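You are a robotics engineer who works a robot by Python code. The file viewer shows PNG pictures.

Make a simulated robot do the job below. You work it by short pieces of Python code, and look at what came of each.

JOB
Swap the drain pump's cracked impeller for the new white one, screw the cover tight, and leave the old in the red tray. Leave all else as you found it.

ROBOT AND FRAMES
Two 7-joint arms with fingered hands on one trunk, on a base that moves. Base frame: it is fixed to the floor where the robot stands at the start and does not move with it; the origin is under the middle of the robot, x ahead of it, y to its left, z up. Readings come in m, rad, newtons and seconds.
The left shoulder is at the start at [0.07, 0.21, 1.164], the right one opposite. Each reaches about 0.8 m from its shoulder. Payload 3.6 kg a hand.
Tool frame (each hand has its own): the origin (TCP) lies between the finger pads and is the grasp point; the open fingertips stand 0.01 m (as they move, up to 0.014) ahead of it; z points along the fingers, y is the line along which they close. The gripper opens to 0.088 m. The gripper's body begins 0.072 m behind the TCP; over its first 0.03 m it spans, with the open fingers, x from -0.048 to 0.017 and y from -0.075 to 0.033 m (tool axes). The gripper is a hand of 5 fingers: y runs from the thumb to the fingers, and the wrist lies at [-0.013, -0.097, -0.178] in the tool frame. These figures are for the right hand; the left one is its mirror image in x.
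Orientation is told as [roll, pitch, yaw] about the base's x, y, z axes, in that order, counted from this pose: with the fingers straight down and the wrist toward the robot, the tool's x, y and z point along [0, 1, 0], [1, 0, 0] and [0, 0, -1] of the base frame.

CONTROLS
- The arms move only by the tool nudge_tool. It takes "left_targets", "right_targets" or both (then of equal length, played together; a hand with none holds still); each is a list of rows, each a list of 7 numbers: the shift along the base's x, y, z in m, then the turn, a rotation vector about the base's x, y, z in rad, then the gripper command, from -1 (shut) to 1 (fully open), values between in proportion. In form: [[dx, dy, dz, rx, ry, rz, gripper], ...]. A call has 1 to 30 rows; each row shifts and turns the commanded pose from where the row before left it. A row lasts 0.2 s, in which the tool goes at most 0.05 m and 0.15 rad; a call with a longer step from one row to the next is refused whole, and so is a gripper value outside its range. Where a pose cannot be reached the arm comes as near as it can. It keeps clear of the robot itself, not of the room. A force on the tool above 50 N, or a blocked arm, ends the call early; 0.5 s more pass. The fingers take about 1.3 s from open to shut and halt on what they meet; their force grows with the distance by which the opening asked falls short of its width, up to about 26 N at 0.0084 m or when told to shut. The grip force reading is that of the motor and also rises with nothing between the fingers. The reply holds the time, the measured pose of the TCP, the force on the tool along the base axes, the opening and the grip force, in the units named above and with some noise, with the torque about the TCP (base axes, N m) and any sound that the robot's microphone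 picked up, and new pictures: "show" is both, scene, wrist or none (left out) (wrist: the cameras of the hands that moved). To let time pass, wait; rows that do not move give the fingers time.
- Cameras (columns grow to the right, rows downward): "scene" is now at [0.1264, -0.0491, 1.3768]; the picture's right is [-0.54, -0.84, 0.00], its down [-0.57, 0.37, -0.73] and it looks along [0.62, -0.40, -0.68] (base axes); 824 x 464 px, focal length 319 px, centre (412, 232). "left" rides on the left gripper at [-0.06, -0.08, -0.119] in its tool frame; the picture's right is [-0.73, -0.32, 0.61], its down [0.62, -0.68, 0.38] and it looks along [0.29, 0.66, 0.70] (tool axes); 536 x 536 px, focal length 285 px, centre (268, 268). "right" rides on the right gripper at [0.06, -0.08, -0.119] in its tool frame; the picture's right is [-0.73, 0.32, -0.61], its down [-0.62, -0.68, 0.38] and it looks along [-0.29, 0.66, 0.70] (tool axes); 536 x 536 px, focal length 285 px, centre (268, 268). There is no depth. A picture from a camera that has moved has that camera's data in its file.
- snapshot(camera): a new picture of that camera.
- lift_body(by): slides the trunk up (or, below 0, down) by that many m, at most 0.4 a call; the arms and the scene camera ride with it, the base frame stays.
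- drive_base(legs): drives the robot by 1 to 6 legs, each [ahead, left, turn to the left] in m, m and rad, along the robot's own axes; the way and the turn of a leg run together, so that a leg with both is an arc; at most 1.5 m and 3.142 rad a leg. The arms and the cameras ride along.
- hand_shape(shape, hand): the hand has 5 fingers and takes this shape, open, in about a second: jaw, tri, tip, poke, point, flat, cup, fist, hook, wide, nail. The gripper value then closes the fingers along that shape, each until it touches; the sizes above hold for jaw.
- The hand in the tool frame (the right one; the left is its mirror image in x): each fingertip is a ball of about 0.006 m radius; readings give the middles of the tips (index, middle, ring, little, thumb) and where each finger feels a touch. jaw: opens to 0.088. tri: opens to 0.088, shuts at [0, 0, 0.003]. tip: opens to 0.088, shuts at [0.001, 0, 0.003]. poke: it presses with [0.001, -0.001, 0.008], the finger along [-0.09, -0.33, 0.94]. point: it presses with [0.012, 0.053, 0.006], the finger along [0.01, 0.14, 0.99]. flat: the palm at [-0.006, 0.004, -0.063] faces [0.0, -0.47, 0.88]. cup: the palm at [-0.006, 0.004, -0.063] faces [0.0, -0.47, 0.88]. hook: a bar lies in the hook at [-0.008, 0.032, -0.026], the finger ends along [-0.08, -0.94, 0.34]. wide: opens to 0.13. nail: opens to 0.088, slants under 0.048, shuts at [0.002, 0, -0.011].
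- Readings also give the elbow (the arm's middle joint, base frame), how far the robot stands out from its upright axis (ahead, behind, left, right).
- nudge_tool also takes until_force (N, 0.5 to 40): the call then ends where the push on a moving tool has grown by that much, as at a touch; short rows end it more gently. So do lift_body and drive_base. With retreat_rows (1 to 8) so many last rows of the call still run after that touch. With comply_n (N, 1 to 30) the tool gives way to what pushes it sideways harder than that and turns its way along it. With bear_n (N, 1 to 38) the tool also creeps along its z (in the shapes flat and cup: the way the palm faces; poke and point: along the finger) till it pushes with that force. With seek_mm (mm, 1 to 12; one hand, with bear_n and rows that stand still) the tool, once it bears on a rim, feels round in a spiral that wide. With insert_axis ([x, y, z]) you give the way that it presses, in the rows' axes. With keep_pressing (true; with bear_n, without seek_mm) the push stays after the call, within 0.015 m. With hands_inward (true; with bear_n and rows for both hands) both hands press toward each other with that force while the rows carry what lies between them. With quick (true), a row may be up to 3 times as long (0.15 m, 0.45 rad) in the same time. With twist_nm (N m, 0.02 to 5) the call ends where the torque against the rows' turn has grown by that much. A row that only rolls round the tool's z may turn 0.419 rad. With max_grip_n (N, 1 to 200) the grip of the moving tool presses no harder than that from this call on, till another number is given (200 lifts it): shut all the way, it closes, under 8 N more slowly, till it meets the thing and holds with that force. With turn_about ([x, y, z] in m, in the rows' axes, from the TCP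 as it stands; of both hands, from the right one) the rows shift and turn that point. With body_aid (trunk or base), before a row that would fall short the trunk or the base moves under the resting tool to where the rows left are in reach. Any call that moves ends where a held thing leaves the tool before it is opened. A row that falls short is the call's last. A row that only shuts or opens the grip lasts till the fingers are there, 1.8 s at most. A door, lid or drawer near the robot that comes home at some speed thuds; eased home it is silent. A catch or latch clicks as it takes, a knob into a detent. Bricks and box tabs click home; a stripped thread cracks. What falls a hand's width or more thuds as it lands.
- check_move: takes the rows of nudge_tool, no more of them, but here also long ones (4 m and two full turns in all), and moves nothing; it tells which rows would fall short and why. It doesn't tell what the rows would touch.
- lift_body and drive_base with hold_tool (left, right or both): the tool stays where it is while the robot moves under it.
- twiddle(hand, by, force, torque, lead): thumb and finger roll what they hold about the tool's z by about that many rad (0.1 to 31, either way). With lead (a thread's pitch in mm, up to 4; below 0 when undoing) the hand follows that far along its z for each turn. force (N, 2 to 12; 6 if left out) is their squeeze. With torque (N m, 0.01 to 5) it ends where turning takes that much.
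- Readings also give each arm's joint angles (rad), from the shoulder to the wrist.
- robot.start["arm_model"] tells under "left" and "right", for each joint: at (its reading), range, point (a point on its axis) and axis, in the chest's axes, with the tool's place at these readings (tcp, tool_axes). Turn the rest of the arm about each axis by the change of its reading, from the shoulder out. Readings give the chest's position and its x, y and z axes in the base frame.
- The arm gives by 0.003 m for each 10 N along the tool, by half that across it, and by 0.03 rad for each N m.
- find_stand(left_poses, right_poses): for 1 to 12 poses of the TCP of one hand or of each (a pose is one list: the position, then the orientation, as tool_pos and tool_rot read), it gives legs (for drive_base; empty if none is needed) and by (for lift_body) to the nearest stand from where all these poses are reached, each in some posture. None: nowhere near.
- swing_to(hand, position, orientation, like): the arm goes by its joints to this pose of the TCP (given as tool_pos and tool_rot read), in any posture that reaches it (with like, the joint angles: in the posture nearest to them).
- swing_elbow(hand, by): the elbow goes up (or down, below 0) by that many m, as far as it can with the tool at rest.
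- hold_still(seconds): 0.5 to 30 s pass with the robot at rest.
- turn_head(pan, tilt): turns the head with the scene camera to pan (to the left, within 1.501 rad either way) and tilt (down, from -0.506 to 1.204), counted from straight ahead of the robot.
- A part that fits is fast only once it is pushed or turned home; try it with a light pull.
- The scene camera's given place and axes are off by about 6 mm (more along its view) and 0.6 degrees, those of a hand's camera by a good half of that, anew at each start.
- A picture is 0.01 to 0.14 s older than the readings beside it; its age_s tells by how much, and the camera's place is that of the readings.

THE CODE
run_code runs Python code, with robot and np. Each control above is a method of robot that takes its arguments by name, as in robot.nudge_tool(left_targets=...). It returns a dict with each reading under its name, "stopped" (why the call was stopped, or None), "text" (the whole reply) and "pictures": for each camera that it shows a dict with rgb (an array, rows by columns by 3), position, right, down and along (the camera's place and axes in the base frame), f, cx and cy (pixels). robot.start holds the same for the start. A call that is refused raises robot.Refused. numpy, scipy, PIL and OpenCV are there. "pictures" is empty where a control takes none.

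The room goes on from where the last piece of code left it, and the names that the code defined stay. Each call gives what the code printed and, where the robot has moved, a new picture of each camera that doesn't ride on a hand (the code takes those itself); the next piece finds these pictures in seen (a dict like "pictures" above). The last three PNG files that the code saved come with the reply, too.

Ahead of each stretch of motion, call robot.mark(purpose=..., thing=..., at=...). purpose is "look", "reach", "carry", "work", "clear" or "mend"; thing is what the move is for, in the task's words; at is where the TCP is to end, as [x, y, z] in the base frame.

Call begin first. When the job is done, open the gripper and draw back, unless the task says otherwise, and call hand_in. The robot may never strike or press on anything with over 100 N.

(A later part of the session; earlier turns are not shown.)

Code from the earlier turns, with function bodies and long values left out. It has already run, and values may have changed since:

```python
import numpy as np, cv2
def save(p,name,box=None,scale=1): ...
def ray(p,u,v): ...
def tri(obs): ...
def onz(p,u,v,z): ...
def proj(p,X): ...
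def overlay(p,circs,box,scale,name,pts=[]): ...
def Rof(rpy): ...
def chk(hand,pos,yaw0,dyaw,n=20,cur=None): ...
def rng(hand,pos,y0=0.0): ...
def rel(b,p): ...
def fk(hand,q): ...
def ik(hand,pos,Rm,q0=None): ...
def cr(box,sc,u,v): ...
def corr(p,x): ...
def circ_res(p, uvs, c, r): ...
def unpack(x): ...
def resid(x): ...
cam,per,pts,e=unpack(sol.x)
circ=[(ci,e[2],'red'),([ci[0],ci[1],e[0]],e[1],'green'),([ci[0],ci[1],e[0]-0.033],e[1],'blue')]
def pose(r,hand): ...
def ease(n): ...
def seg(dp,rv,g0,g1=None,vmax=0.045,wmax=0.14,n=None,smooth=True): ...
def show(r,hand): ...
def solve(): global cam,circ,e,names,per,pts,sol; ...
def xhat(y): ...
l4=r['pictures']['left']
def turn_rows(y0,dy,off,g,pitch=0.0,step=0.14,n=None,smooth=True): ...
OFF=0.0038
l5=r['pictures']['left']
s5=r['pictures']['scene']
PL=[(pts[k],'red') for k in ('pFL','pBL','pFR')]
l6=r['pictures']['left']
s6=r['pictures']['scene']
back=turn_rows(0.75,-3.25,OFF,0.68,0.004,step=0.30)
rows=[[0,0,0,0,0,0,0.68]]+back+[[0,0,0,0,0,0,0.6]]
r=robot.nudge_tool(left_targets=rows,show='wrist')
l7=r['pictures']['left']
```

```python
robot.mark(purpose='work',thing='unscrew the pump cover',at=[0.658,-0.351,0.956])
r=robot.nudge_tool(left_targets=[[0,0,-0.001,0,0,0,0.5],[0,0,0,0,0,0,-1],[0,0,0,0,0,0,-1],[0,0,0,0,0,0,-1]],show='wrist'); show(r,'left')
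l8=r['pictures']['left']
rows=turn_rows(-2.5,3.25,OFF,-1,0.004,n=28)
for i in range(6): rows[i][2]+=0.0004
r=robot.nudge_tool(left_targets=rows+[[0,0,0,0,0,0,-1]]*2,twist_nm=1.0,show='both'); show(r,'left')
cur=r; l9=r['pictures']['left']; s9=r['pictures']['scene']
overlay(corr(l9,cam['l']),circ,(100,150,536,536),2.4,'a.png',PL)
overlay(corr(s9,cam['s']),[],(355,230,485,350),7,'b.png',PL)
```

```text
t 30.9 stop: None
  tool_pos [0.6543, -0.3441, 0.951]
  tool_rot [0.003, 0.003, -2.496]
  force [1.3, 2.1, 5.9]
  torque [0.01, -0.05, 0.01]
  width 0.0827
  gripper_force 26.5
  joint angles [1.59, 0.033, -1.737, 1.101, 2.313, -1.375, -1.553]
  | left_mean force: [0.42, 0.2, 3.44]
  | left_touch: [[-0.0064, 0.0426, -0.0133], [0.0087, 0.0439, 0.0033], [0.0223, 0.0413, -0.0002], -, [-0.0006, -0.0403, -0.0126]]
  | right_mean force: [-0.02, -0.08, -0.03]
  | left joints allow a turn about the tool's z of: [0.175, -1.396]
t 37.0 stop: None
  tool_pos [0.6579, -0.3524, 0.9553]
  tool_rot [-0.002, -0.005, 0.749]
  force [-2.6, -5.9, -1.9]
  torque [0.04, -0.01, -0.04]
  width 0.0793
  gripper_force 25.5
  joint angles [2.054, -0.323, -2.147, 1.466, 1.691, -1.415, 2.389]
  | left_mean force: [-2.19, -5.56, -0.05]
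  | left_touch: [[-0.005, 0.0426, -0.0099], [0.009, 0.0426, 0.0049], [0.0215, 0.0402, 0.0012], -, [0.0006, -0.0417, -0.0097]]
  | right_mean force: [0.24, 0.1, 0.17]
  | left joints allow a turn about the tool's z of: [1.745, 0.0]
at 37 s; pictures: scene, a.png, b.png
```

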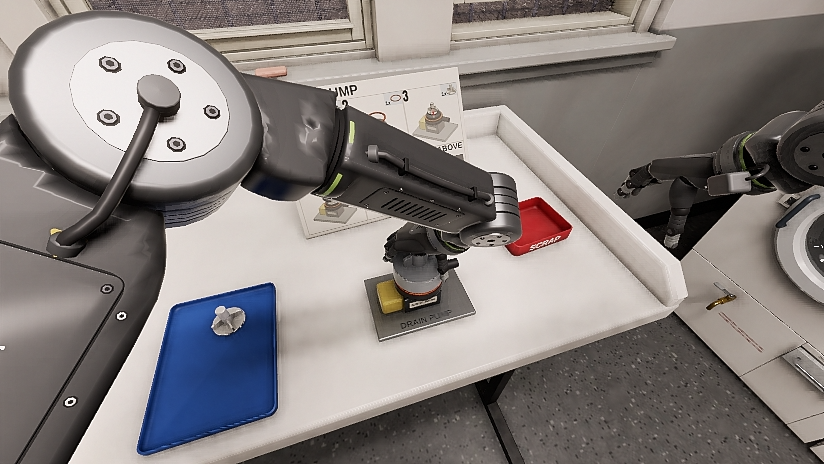

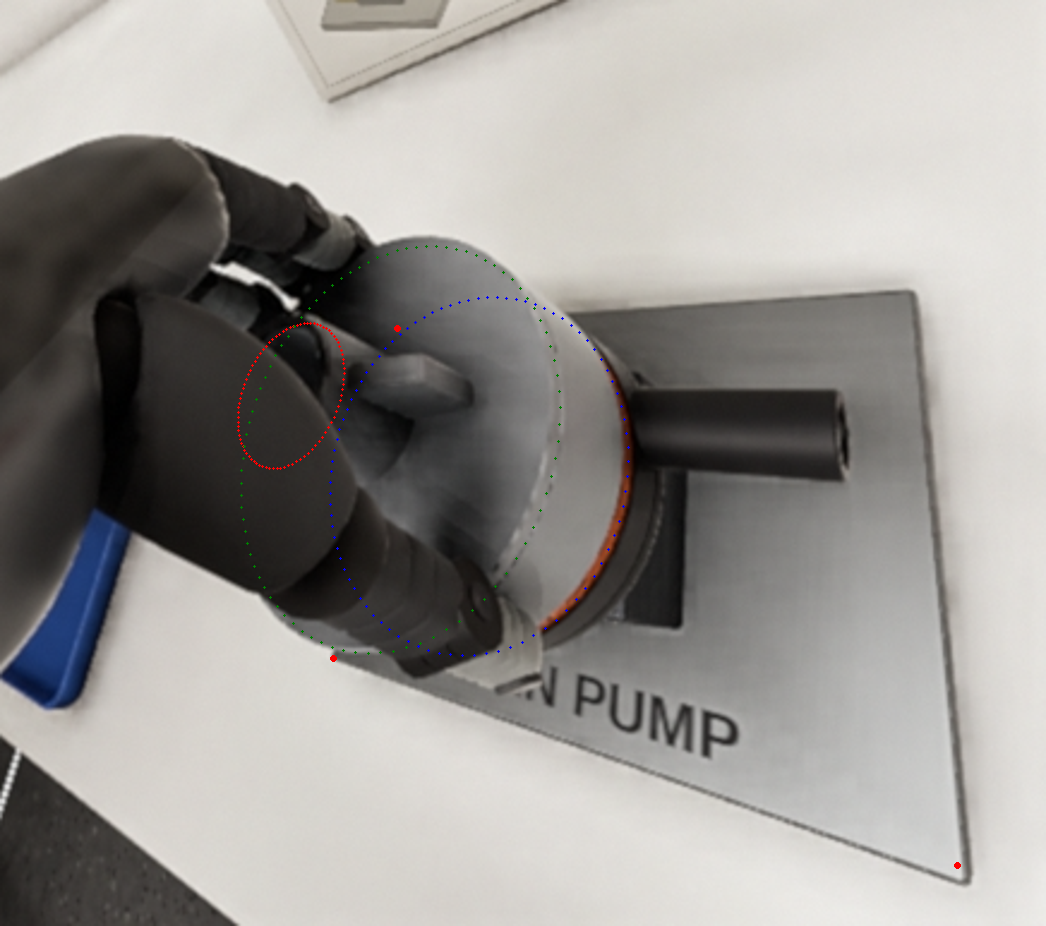

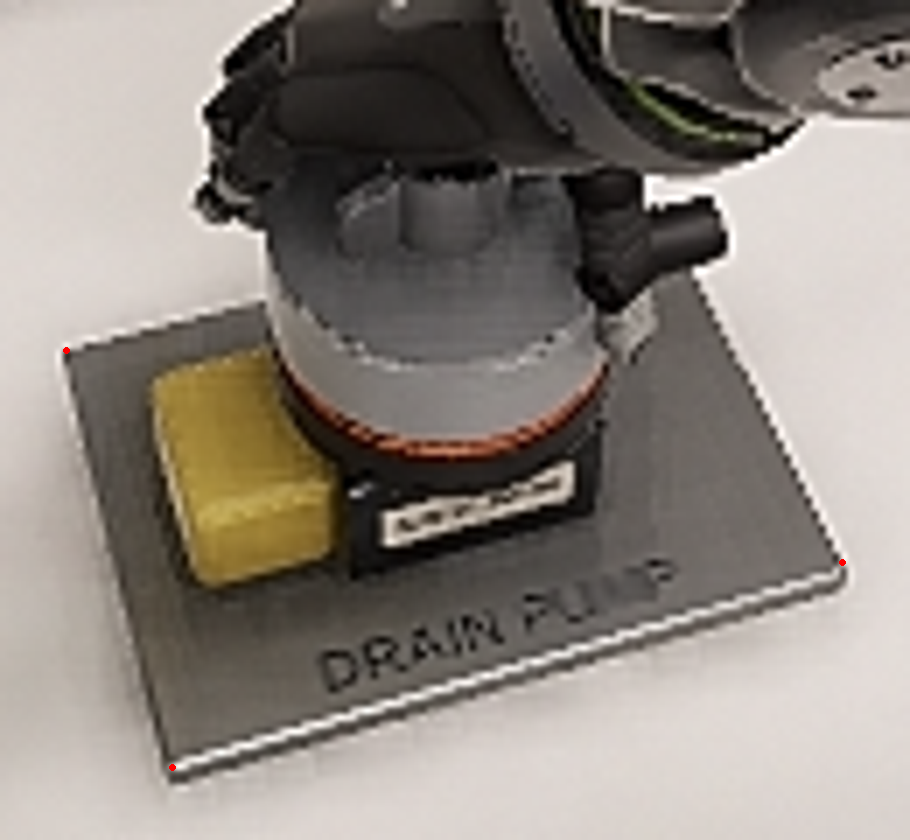

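```python
robot.mark(purpose='work',thing='lift off the pump cover',at=[0.657,-0.353,0.967])
r=robot.nudge_tool(left_targets=[[-0.0005,-0.0012,0.001,0,0,0,-1]]+[[0,0,0.002,0,0,0,-1]]*5,until_force=6,show='both'); show(r,'left')
cur=r; l10=r['pictures']['left']; s10=r['pictures']['scene']
overlay(corr(l10,cam['l']),circ,(100,150,536,536),2.4,'a.png',PL)
overlay(corr(s10,cam['s']),[],(355,230,485,350),7,'b.png',PL)
```

```text
t 38.4 stop: stopped in row 5 (left hand): the force on the tool changed by as much as was asked; the commanded pose now lies on the row's line, as far along as the tool got
  tool_pos [0.6567, -0.3532, 0.9553]
  tool_rot [0.0, -0.005, 0.749]
  force [-0.2, -1.0, -3.7]
  torque [0.06, -0.04, -0.04]
  width 0.08
  gripper_force 25.8
  joint angles [2.065, -0.333, -2.157, 1.464, 1.709, -1.405, 2.388]
  | left_touch: [[-0.0051, 0.0417, -0.009], [0.0082, 0.0435, 0.0037], [0.0211, 0.04, 0.0014], -, [0.0004, -0.041, -0.0087]]
  | left joints allow a turn about the tool's z of: [1.745, 0.0]
  | stopped in row 5 (left hand): the force on the tool changed by as much as was asked; the commanded pose now lies on the row's line, as far along as the tool got
at 38 s; pictures: scene, a.png, b.png
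```

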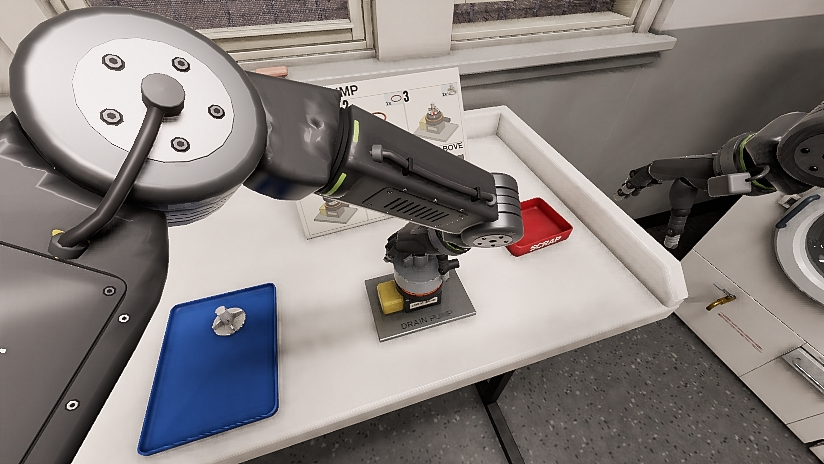

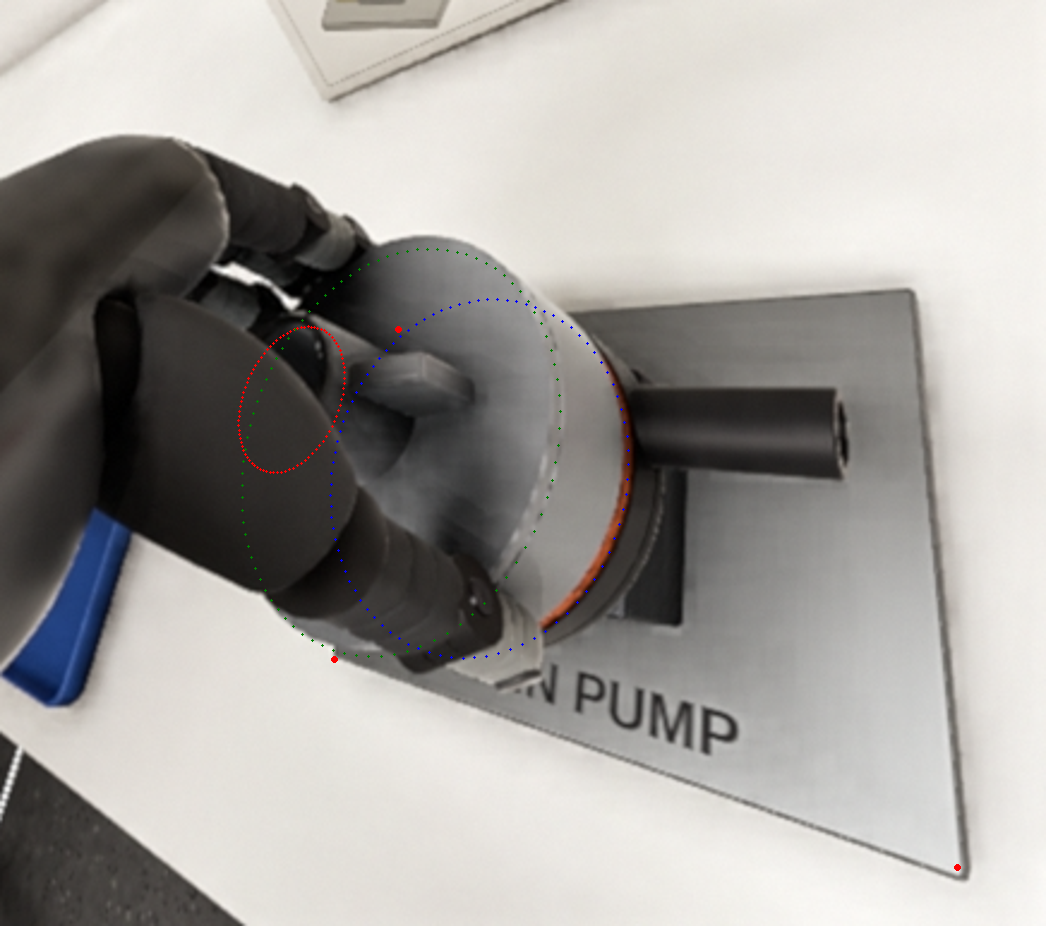

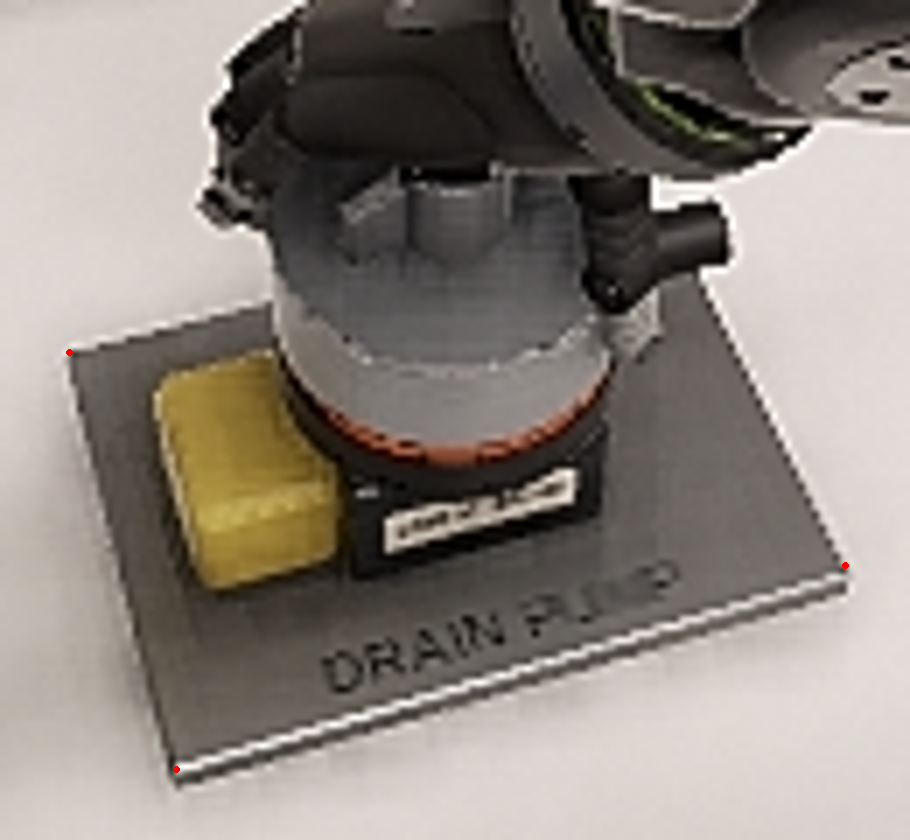

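```python
def addshift(rows,d):
    w=np.array([abs(x[5]) for x in rows]);w=w/w.sum()
    for x,k in zip(rows,w):
        for j in range(3): x[j]+=float(d[j]*k)
    return rows
robot.mark(purpose='work',thing='unscrew the pump cover',at=[0.653,-0.345,0.953])
back=addshift(turn_rows(0.75,-3.25,OFF,0.68,0.0,step=0.30),[0.0012,0.002,-0.0035])
r=robot.nudge_tool(left_targets=[[0,0,0,0,0,0,0.68]]+back+[[0,0,0,0,0,0,0.55]],show='wrist'); show(r,'left')
p,_=pose(r,'left')
assert r['stopped'] is None and np.linalg.norm(p[:2]-[0.6535,-0.345])<0.003
r=robot.nudge_tool(left_targets=[[0,0,0,0,0,0,-1]]*3,show='wrist'); show(r,'left')
l11=r['pictures']['left']
robot.mark(purpose='work',thing='unscrew the pump cover',at=[0.658,-0.35,0.959])
rows=addshift(turn_rows(-2.5,1.7,OFF,-1,0.004,n=14,smooth=False),[-0.0006,-0.001,0])
for i in range(6): rows[i][2]+=0.0007
r=robot.nudge_tool(left_targets=rows+[[0,0,0,0,0,0,-1]]*2,twist_nm=1.0,show='both'); show(r,'left')
cur=r; l12=r['pictures']['left']; s12=r['pictures']['scene']
overlay(corr(l12,cam['l']),circ,(100,150,536,536),2.4,'a.png',PL)
overlay(corr(s12,cam['s']),[],(355,230,485,350),7,'b.png',PL)
```

```text
t 44.0 stop: None
  tool_pos [0.6535, -0.346, 0.9532]
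  tool_rot [0.003, 0.003, -2.5]
  force [-0.2, -0.9, -0.6]
  torque [-0.02, 0.02, -0.03]
  width 0.0984
  gripper_force 0.0
  joint angles [1.611, 0.031, -1.742, 1.101, 2.335, -1.388, -1.553]
  | left joints allow a turn about the tool's z of: [0.175, -1.396]
t 45.7 stop: None
  tool_pos [0.653, -0.344, 0.9548]
  tool_rot [0.003, 0.003, -2.5]
  force [-1.1, 1.8, 5.4]
  torque [-0.01, 0.03, -0.02]
  width 0.0799
  gripper_force 25.6
  joint angles [1.613, 0.03, -1.74, 1.098, 2.335, -1.389, -1.553]
  | left_mean force: [-0.94, 0.18, 2.27]
  | left_touch: [[-0.0061, 0.043, -0.0099], [0.0092, 0.0439, 0.0027], [0.0216, 0.0394, 0.001], -, [-0.0014, -0.0411, -0.0101]]
  | right_mean force: [0.15, 0.01, 0.01]
  | left joints allow a turn about the tool's z of: [0.175, -1.396]
t 49.0 stop: None
  tool_pos [0.6517, -0.3514, 0.9584]
  tool_rot [-0.004, 0.002, -0.804]
  force [-6.4, -2.6, -1.3]
  torque [-0.04, -0.03, -0.02]
  width 0.0798
  gripper_force 25.9
  joint angles [2.107, 0.08, -2.218, 1.859, 1.22, -0.504, 1.272]
  | left_mean force: [-5.06, -1.45, -0.36]
  | left_touch: [[-0.0056, 0.0418, -0.007], [0.0077, 0.0429, 0.0045], [0.0219, 0.0396, -0.0002], -, [-0.0007, -0.0408, -0.0074]]
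  | right_mean force: [0.07, 0.19, -0.38]
  | left joints allow a turn about the tool's z of: [0.175, -1.571]
at 49 s; pictures: scene, a.png, b.png
```

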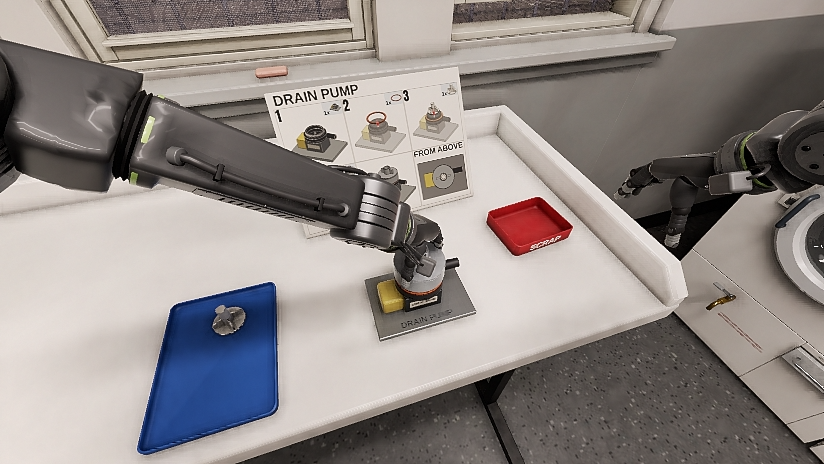

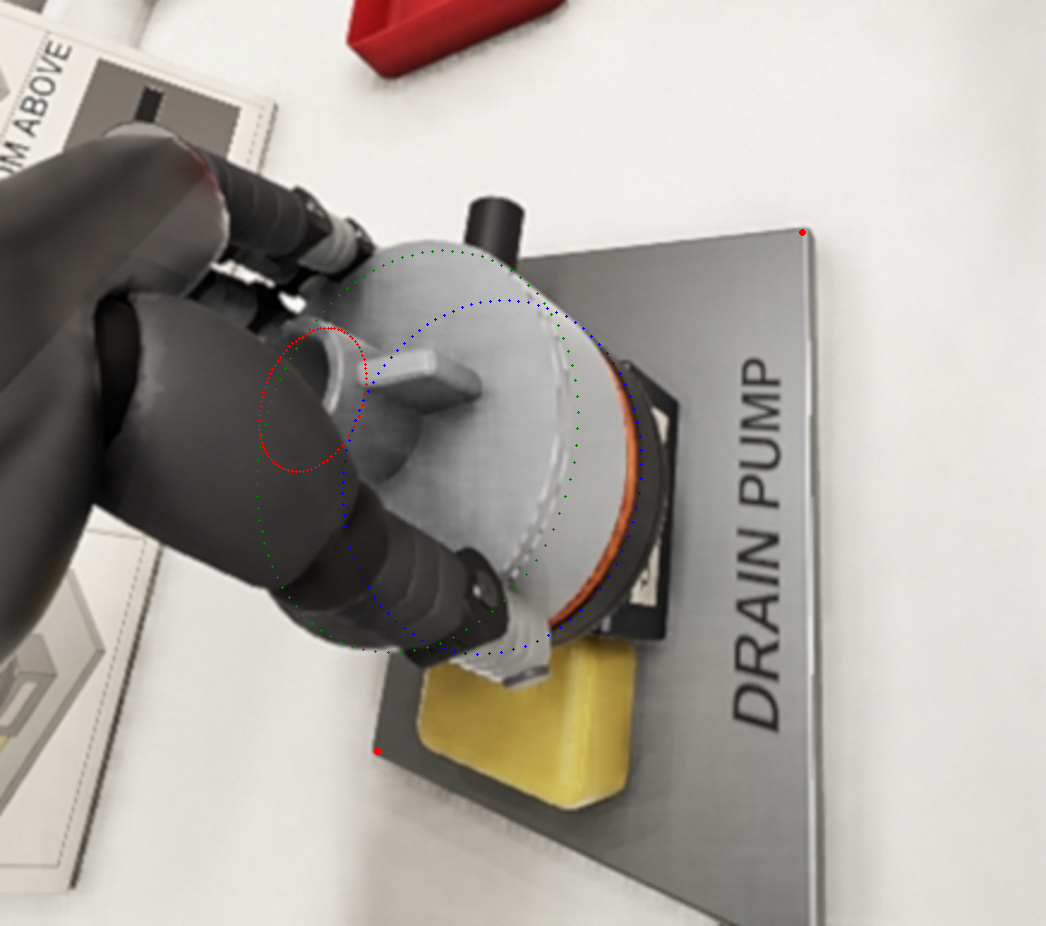

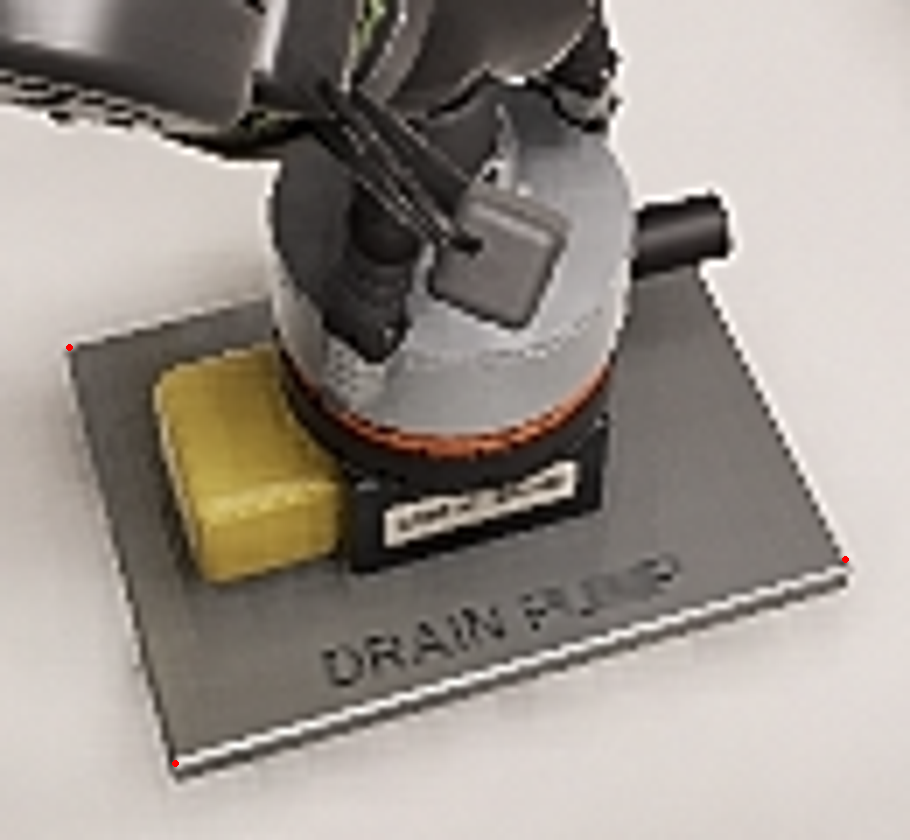

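```python
rows=addshift(turn_rows(-0.8,1.55,OFF,-1,0.003,n=12,smooth=False),[-0.0008,-0.0008,0])
r=robot.nudge_tool(left_targets=rows+[[0,0,0,0,0,0,-1]]*2,twist_nm=1.0,show='wrist'); show(r,'left')
l13=r['pictures']['left']; rest13=r
robot.mark(purpose='work',thing='lift off the pump cover',at=[0.657,-0.353,0.97])
r=robot.nudge_tool(left_targets=[[0,0,0.002,0,0,0,-1]]*5,until_force=5,show='both'); show(r,'left')
cur=r; l14=r['pictures']['left']; s14=r['pictures']['scene']
overlay(corr(l14,cam['l']),circ,(100,150,536,536),2.4,'a.png',PL)
overlay(corr(s14,cam['s']),[],(355,230,485,350),7,'b.png',PL)
```

```text
t 52.0 stop: None
  tool_pos [0.6574, -0.3537, 0.9599]
  tool_rot [-0.006, 0.0, 0.752]
  force [-0.5, -4.3, -0.6]
  torque [0.02, -0.03, 0.0]
  width 0.0796
  gripper_force 26.1
  joint angles [2.07, -0.321, -2.142, 1.464, 1.707, -1.414, 2.382]
  | left_mean force: [-0.83, -4.36, -0.5]
  | left_touch: [[-0.0053, 0.0419, -0.0073], [0.0081, 0.0425, 0.0021], [0.022, 0.0414, 0.0007], -, [0.0017, -0.0411, -0.0067]]
  | right_mean force: [-0.07, 0.14, -0.35]
  | left joints allow a turn about the tool's z of: [1.745, 0.0]
t 53.2 stop: stopped in row 3 (left hand): the force on the tool changed by as much as was asked; the commanded pose now lies on the row's line, as far along as the tool got
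  tool_pos [0.6571, -0.3533, 0.9603]
  tool_rot [0.002, 0.005, 0.752]
  force [-0.7, -0.9, -0.7]
  torque [-0.06, 0.0, -0.07]
  width 0.0803
  gripper_force 26.1
  joint angles [2.079, -0.328, -2.154, 1.461, 1.726, -1.4, 2.374]
  | left_touch: [[-0.0053, 0.0424, -0.0063], [0.0074, 0.042, 0.0041], [0.0226, 0.0404, 0.0004], -, [-0.0006, -0.0407, -0.0061]]
  | left joints allow a turn about the tool's z of: [1.745, 0.0]
  | stopped in row 3 (left hand): the force on the tool changed by as much as was asked; the commanded pose now lies on the row's line, as far along as the tool got
at 53 s; pictures: scene, a.png, b.png
```

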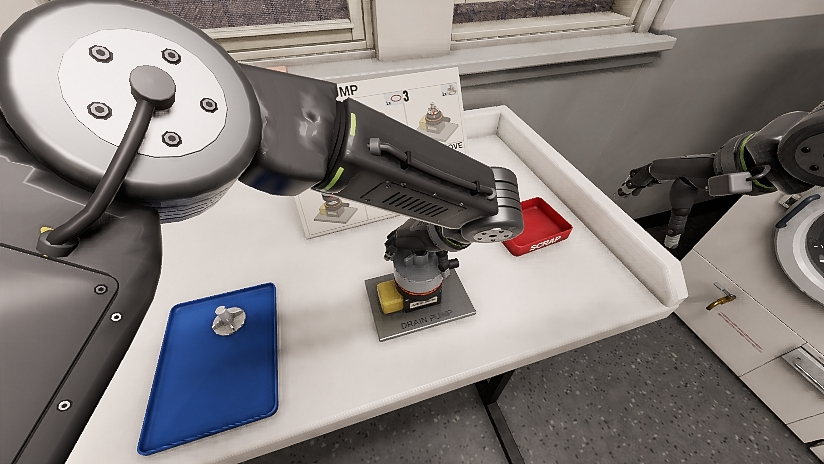

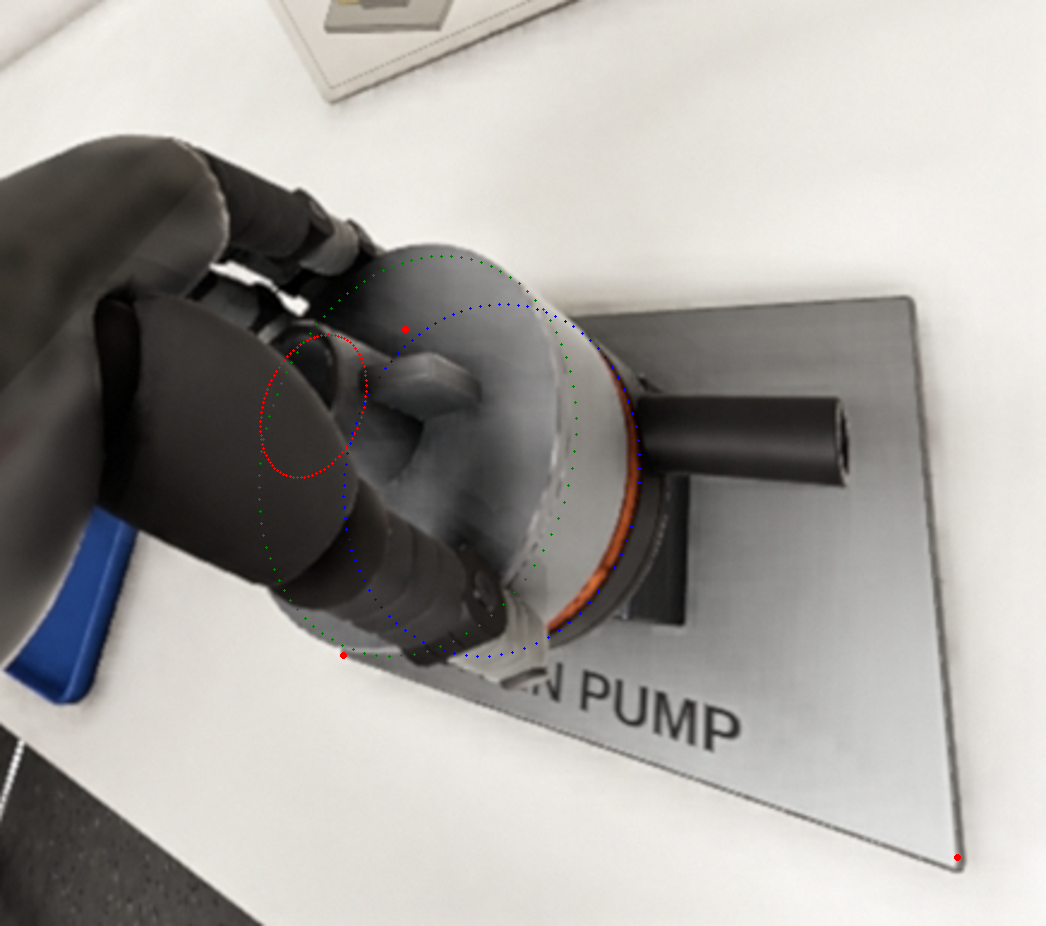

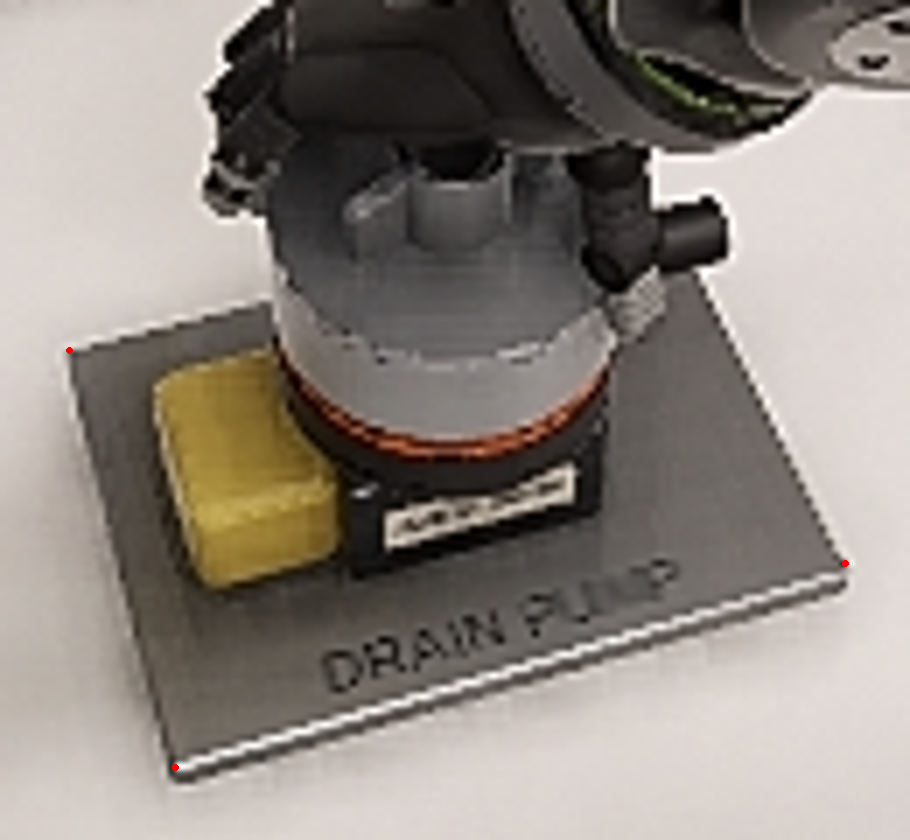

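```python
def topz(r):
    t=r['left_touch'];z=[x[2] for x in (t[0],t[4]) if x is not None]
    return round(r['left_tool_pos'][2]-np.mean(z),4)
robot.mark(purpose='work',thing='unscrew the pump cover',at=[0.653,-0.345,0.955])
back=addshift(turn_rows(0.75,-3.25,OFF,0.68,0.0,step=0.30),[0.0008,0.0022,-0.006])
r=robot.nudge_tool(left_targets=[[0,0,0,0,0,0,0.68]]+back+[[0,0,0,0,0,0,0.55]],show='wrist'); show(r,'left')
p,_=pose(r,'left')
assert r['stopped'] is None and np.linalg.norm(p[:2]-[0.6535,-0.345])<0.003
r=robot.nudge_tool(left_targets=[[0,0,0,0,0,0,-1]]*3,show='wrist'); show(r,'left'); print('top',topz(r))
l15=r['pictures']['left']
robot.mark(purpose='work',thing='unscrew the pump cover',at=[0.657,-0.353,0.96])
rows=addshift(turn_rows(-2.5,3.25,OFF,-1,0.004,n=24,smooth=False),[-0.0014,-0.0026,0])
for i in range(6): rows[i][2]+=0.0003
r=robot.nudge_tool(left_targets=rows+[[0,0,0,0,0,0,-1]]*2,twist_nm=1.0,show='wrist'); show(r,'left'); print('top',topz(r))
l16=r['pictures']['left']; rest16=r
robot.mark(purpose='work',thing='lift off the pump cover',at=[0.657,-0.353,0.97])
r=robot.nudge_tool(left_targets=[[0,0,0.002,0,0,0,-1]]*6,until_force=6,show='both'); show(r,'left'); print('top',topz(r))
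cur=r; l17=r['pictures']['left']; s17=r['pictures']['scene']
overlay(corr(l17,cam['l']),circ,(100,150,536,536),2.4,'a.png',PL)
overlay(corr(s17,cam['s']),[],(355,230,485,350),7,'b.png',PL)
```

```text
t 59.3 stop: None
  tool_pos [0.6542, -0.343, 0.9539]
  tool_rot [0.0, 0.0, -2.502]
  force [0.5, 0.6, 0.7]
  torque [-0.06, 0.05, -0.02]
  width 0.1004
  gripper_force 0.1
  joint angles [1.606, 0.037, -1.735, 1.107, 2.327, -1.389, -1.553]
  | left joints allow a turn about the tool's z of: [0.175, -1.396]
t 60.8 stop: None
  tool_pos [0.6535, -0.3412, 0.9557]
  tool_rot [0.0, -0.002, -2.502]
  force [-0.2, 2.7, 5.0]
  torque [-0.02, 0.06, 0.03]
  width 0.0796
  gripper_force 25.6
  joint angles [1.606, 0.037, -1.733, 1.105, 2.33, -1.393, -1.553]
  | left_mean force: [-0.42, 0.53, 1.64]
  | left_touch: [[-0.0058, 0.0425, -0.0098], [0.011, 0.0447, 0.0027], [0.0221, 0.0408, 0.0005], -, [-0.001, -0.0397, -0.0102]]
  | right_mean force: [0.17, 0.17, 0.09]
  | left joints allow a turn about the tool's z of: [0.175, -1.396]
top 0.9657
t 66.4 stop: None
  tool_pos [0.6601, -0.3536, 0.9609]
  tool_rot [-0.004, -0.006, 0.75]
  force [7.6, -4.0, 4.8]
  torque [0.07, -0.18, -0.06]
  width 0.0813
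  gripper_force 26.5
  joint angles [2.07, -0.325, -2.143, 1.461, 1.707, -1.417, 2.379]
  | left_mean force: [6.45, -4.92, 5.4]
  | left_touch: [[-0.0048, 0.0423, -0.0069], [0.0088, 0.0431, 0.0039], [0.0206, 0.0393, 0.001], -, [0.0003, -0.0413, -0.008]]
  | right_mean force: [-0.12, 0.21, -0.02]
  | left joints allow a turn about the tool's z of: [1.745, 0.0]
top 0.9684
t 68.1 stop: None
  tool_pos [0.6567, -0.3519, 0.9699]
  tool_rot [0.001, 0.005, 0.752]
  force [0.0, -0.5, -0.9]
  torque [0.03, -0.03, -0.01]
  width 0.0814
  gripper_force 26.4
  joint angles [2.101, -0.318, -2.136, 1.47, 1.742, -1.415, 2.363]
  | left_touch: [[-0.0041, 0.0409, -0.0053], [0.0105, 0.0415, 0.0048], [0.0224, 0.04, 0.0012], -, [0.0, -0.0409, -0.0079]]
  | left joints allow a turn about the tool's z of: [1.745, 0.0]
top 0.9765
at 68 s; pictures: scene, a.png, b.png
```

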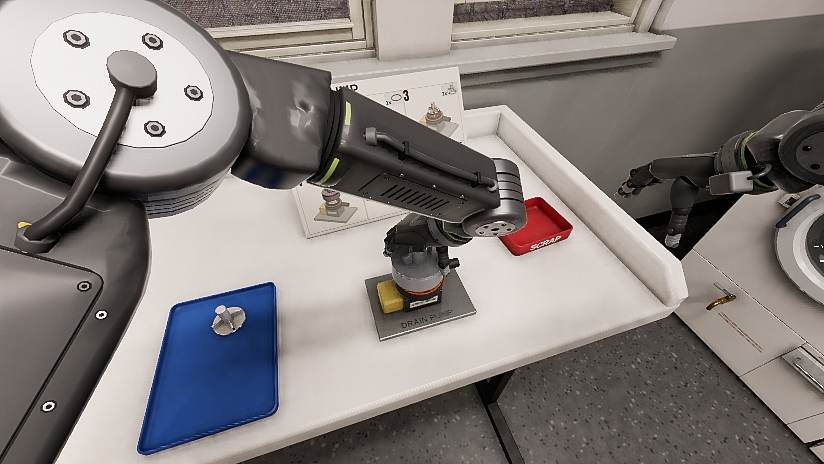

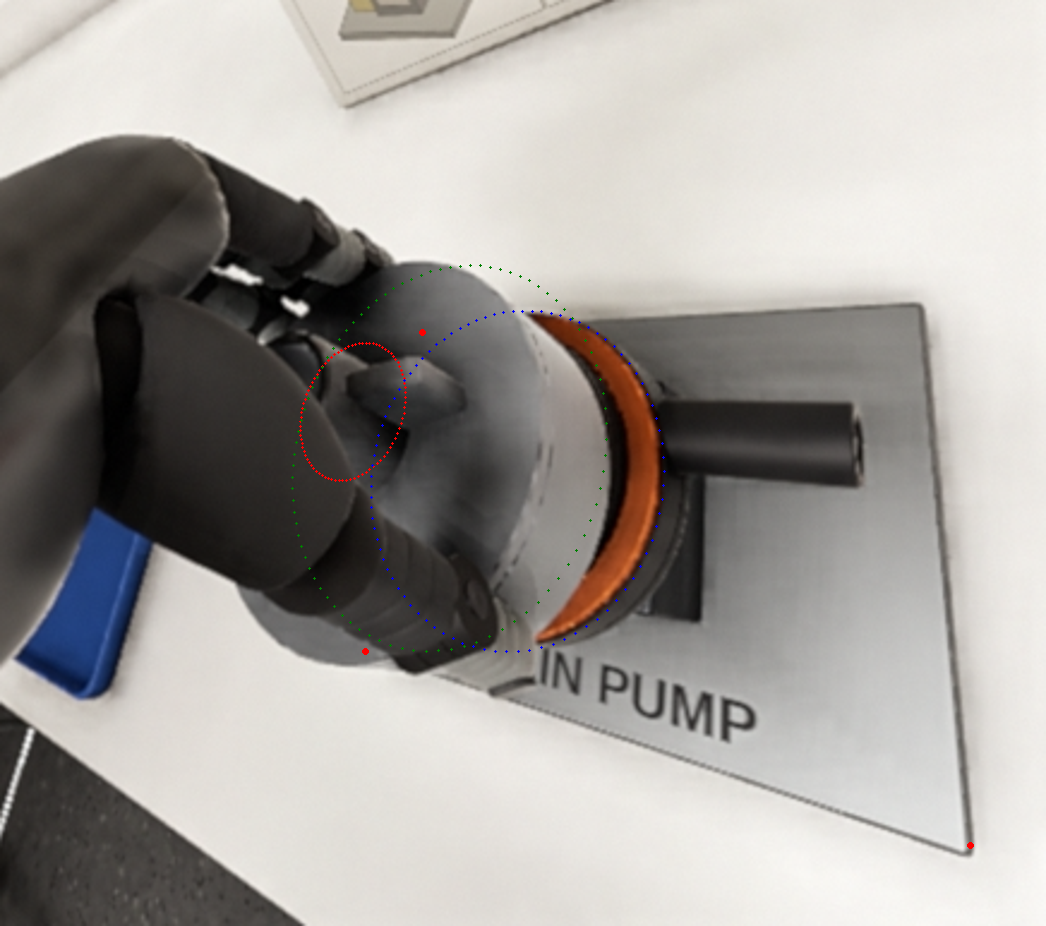

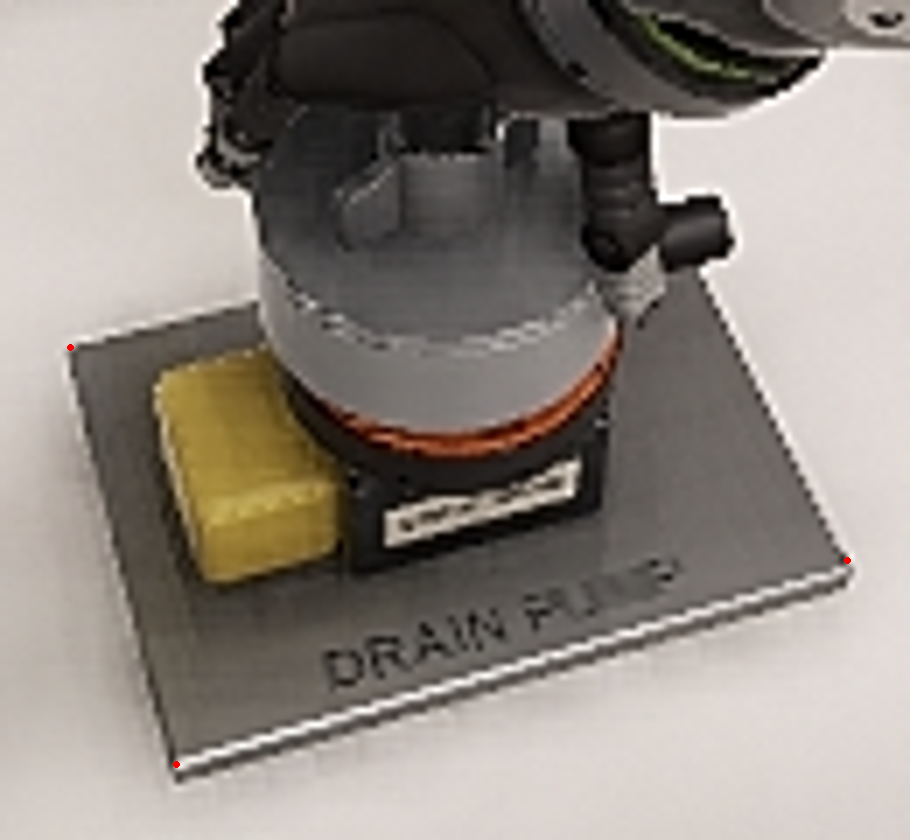

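```python
robot.mark(purpose='carry',thing='pump cover',at=[0.657,-0.352,1.015])
r=robot.nudge_tool(left_targets=[[0,0,d,0,0,0,-1] for d in (0.004,0.007,0.010,0.012,0.012)],show='both'); show(r,'left'); print('top',topz(r))
cur=r; l18=r['pictures']['left']; s18=r['pictures']['scene']
overlay(corr(l18,cam['l']),circ,(100,150,536,536),2.4,'a.png',PL)
overlay(corr(s18,cam['s']),[],(355,200,485,350),7,'b.png',PL)
```

```text
t 69.5 stop: None
  tool_pos [0.6561, -0.352, 1.0157]
  tool_rot [0.001, 0.005, 0.752]
  force [-0.1, 0.2, -0.9]
  torque [0.01, 0.0, 0.02]
  width 0.0817
  gripper_force 25.8
  joint angles [2.243, -0.312, -2.131, 1.464, 1.869, -1.407, 2.278]
  | left_touch: [[-0.0039, 0.0411, -0.0052], [0.01, 0.0423, 0.0047], [0.0225, 0.0399, 0.0013], -, [-0.0005, -0.0411, -0.0068]]
  | left joints allow a turn about the tool's z of: [3.142, 0.0]
top 1.0217
at 70 s; pictures: scene, a.png, b.png
```

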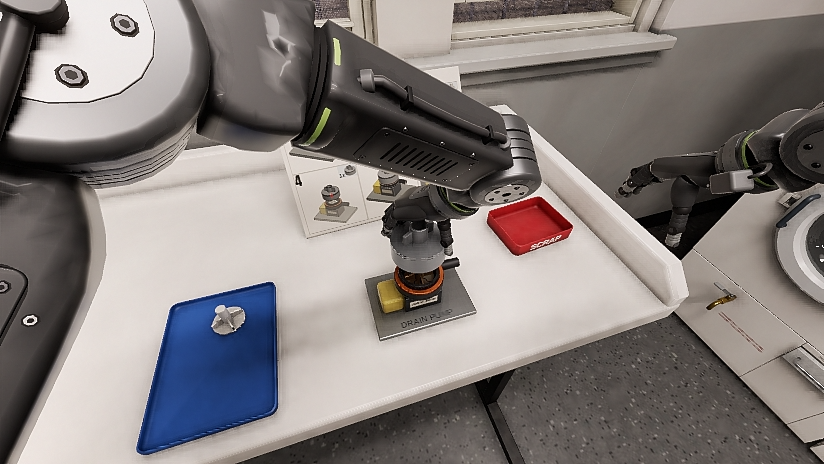

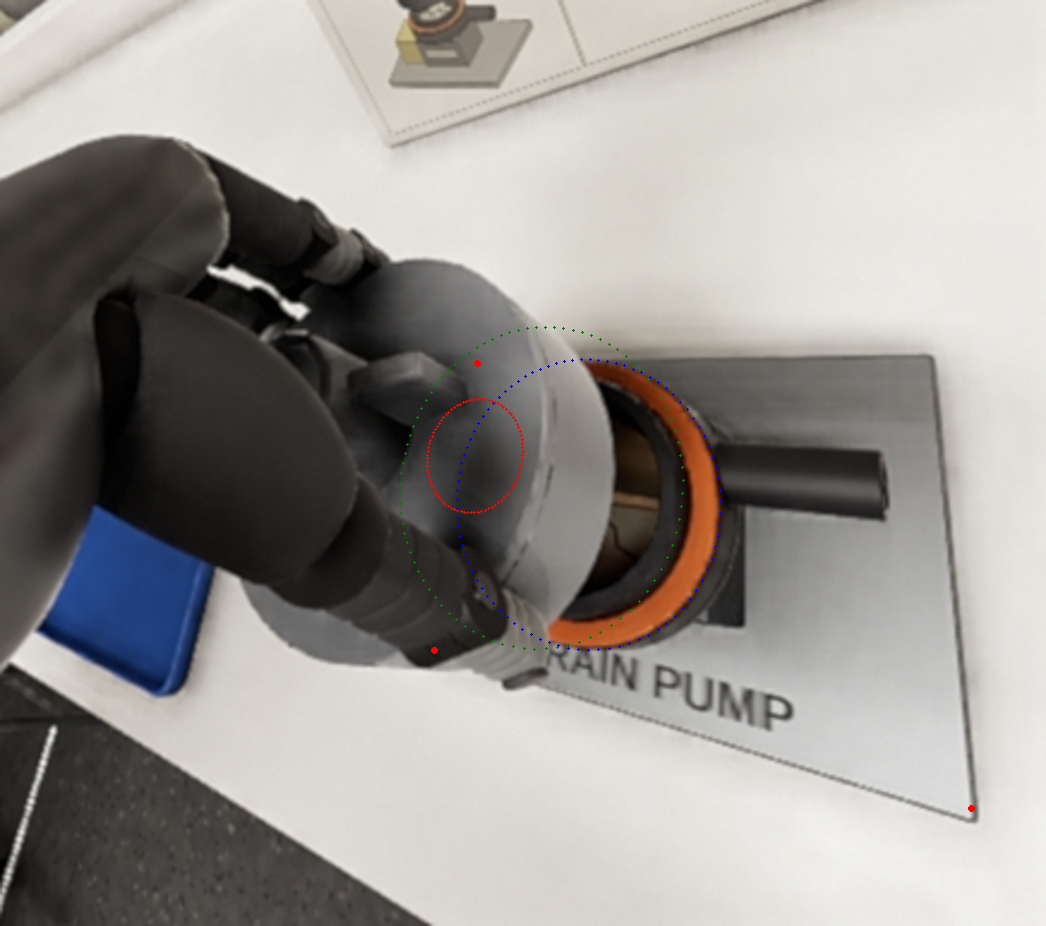

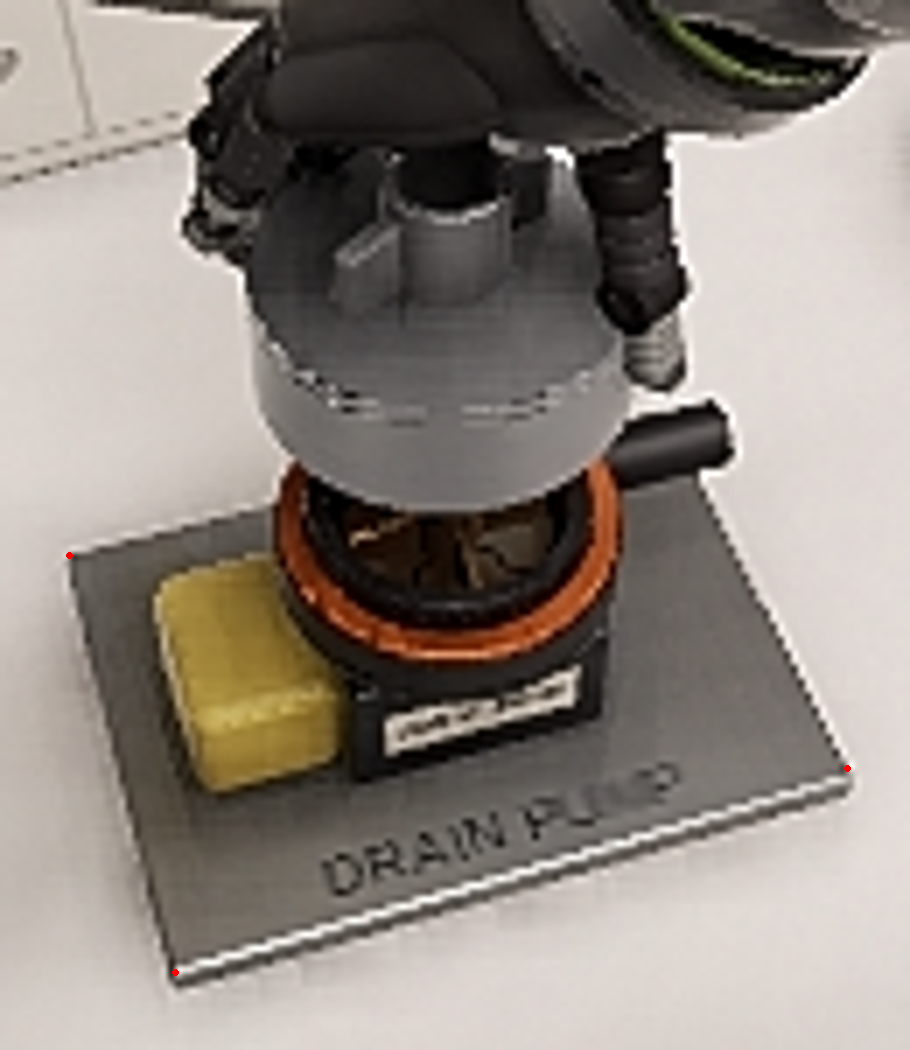

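```python
save(l18,'a.png',(185,240,375,440),5.4)
save(l17,'b.png',(185,240,375,440),5.4)
save(l4,'c.png',(185,240,375,440),5.4)
```

```text
at 70 s; pictures: a.png, b.png, c.png
```

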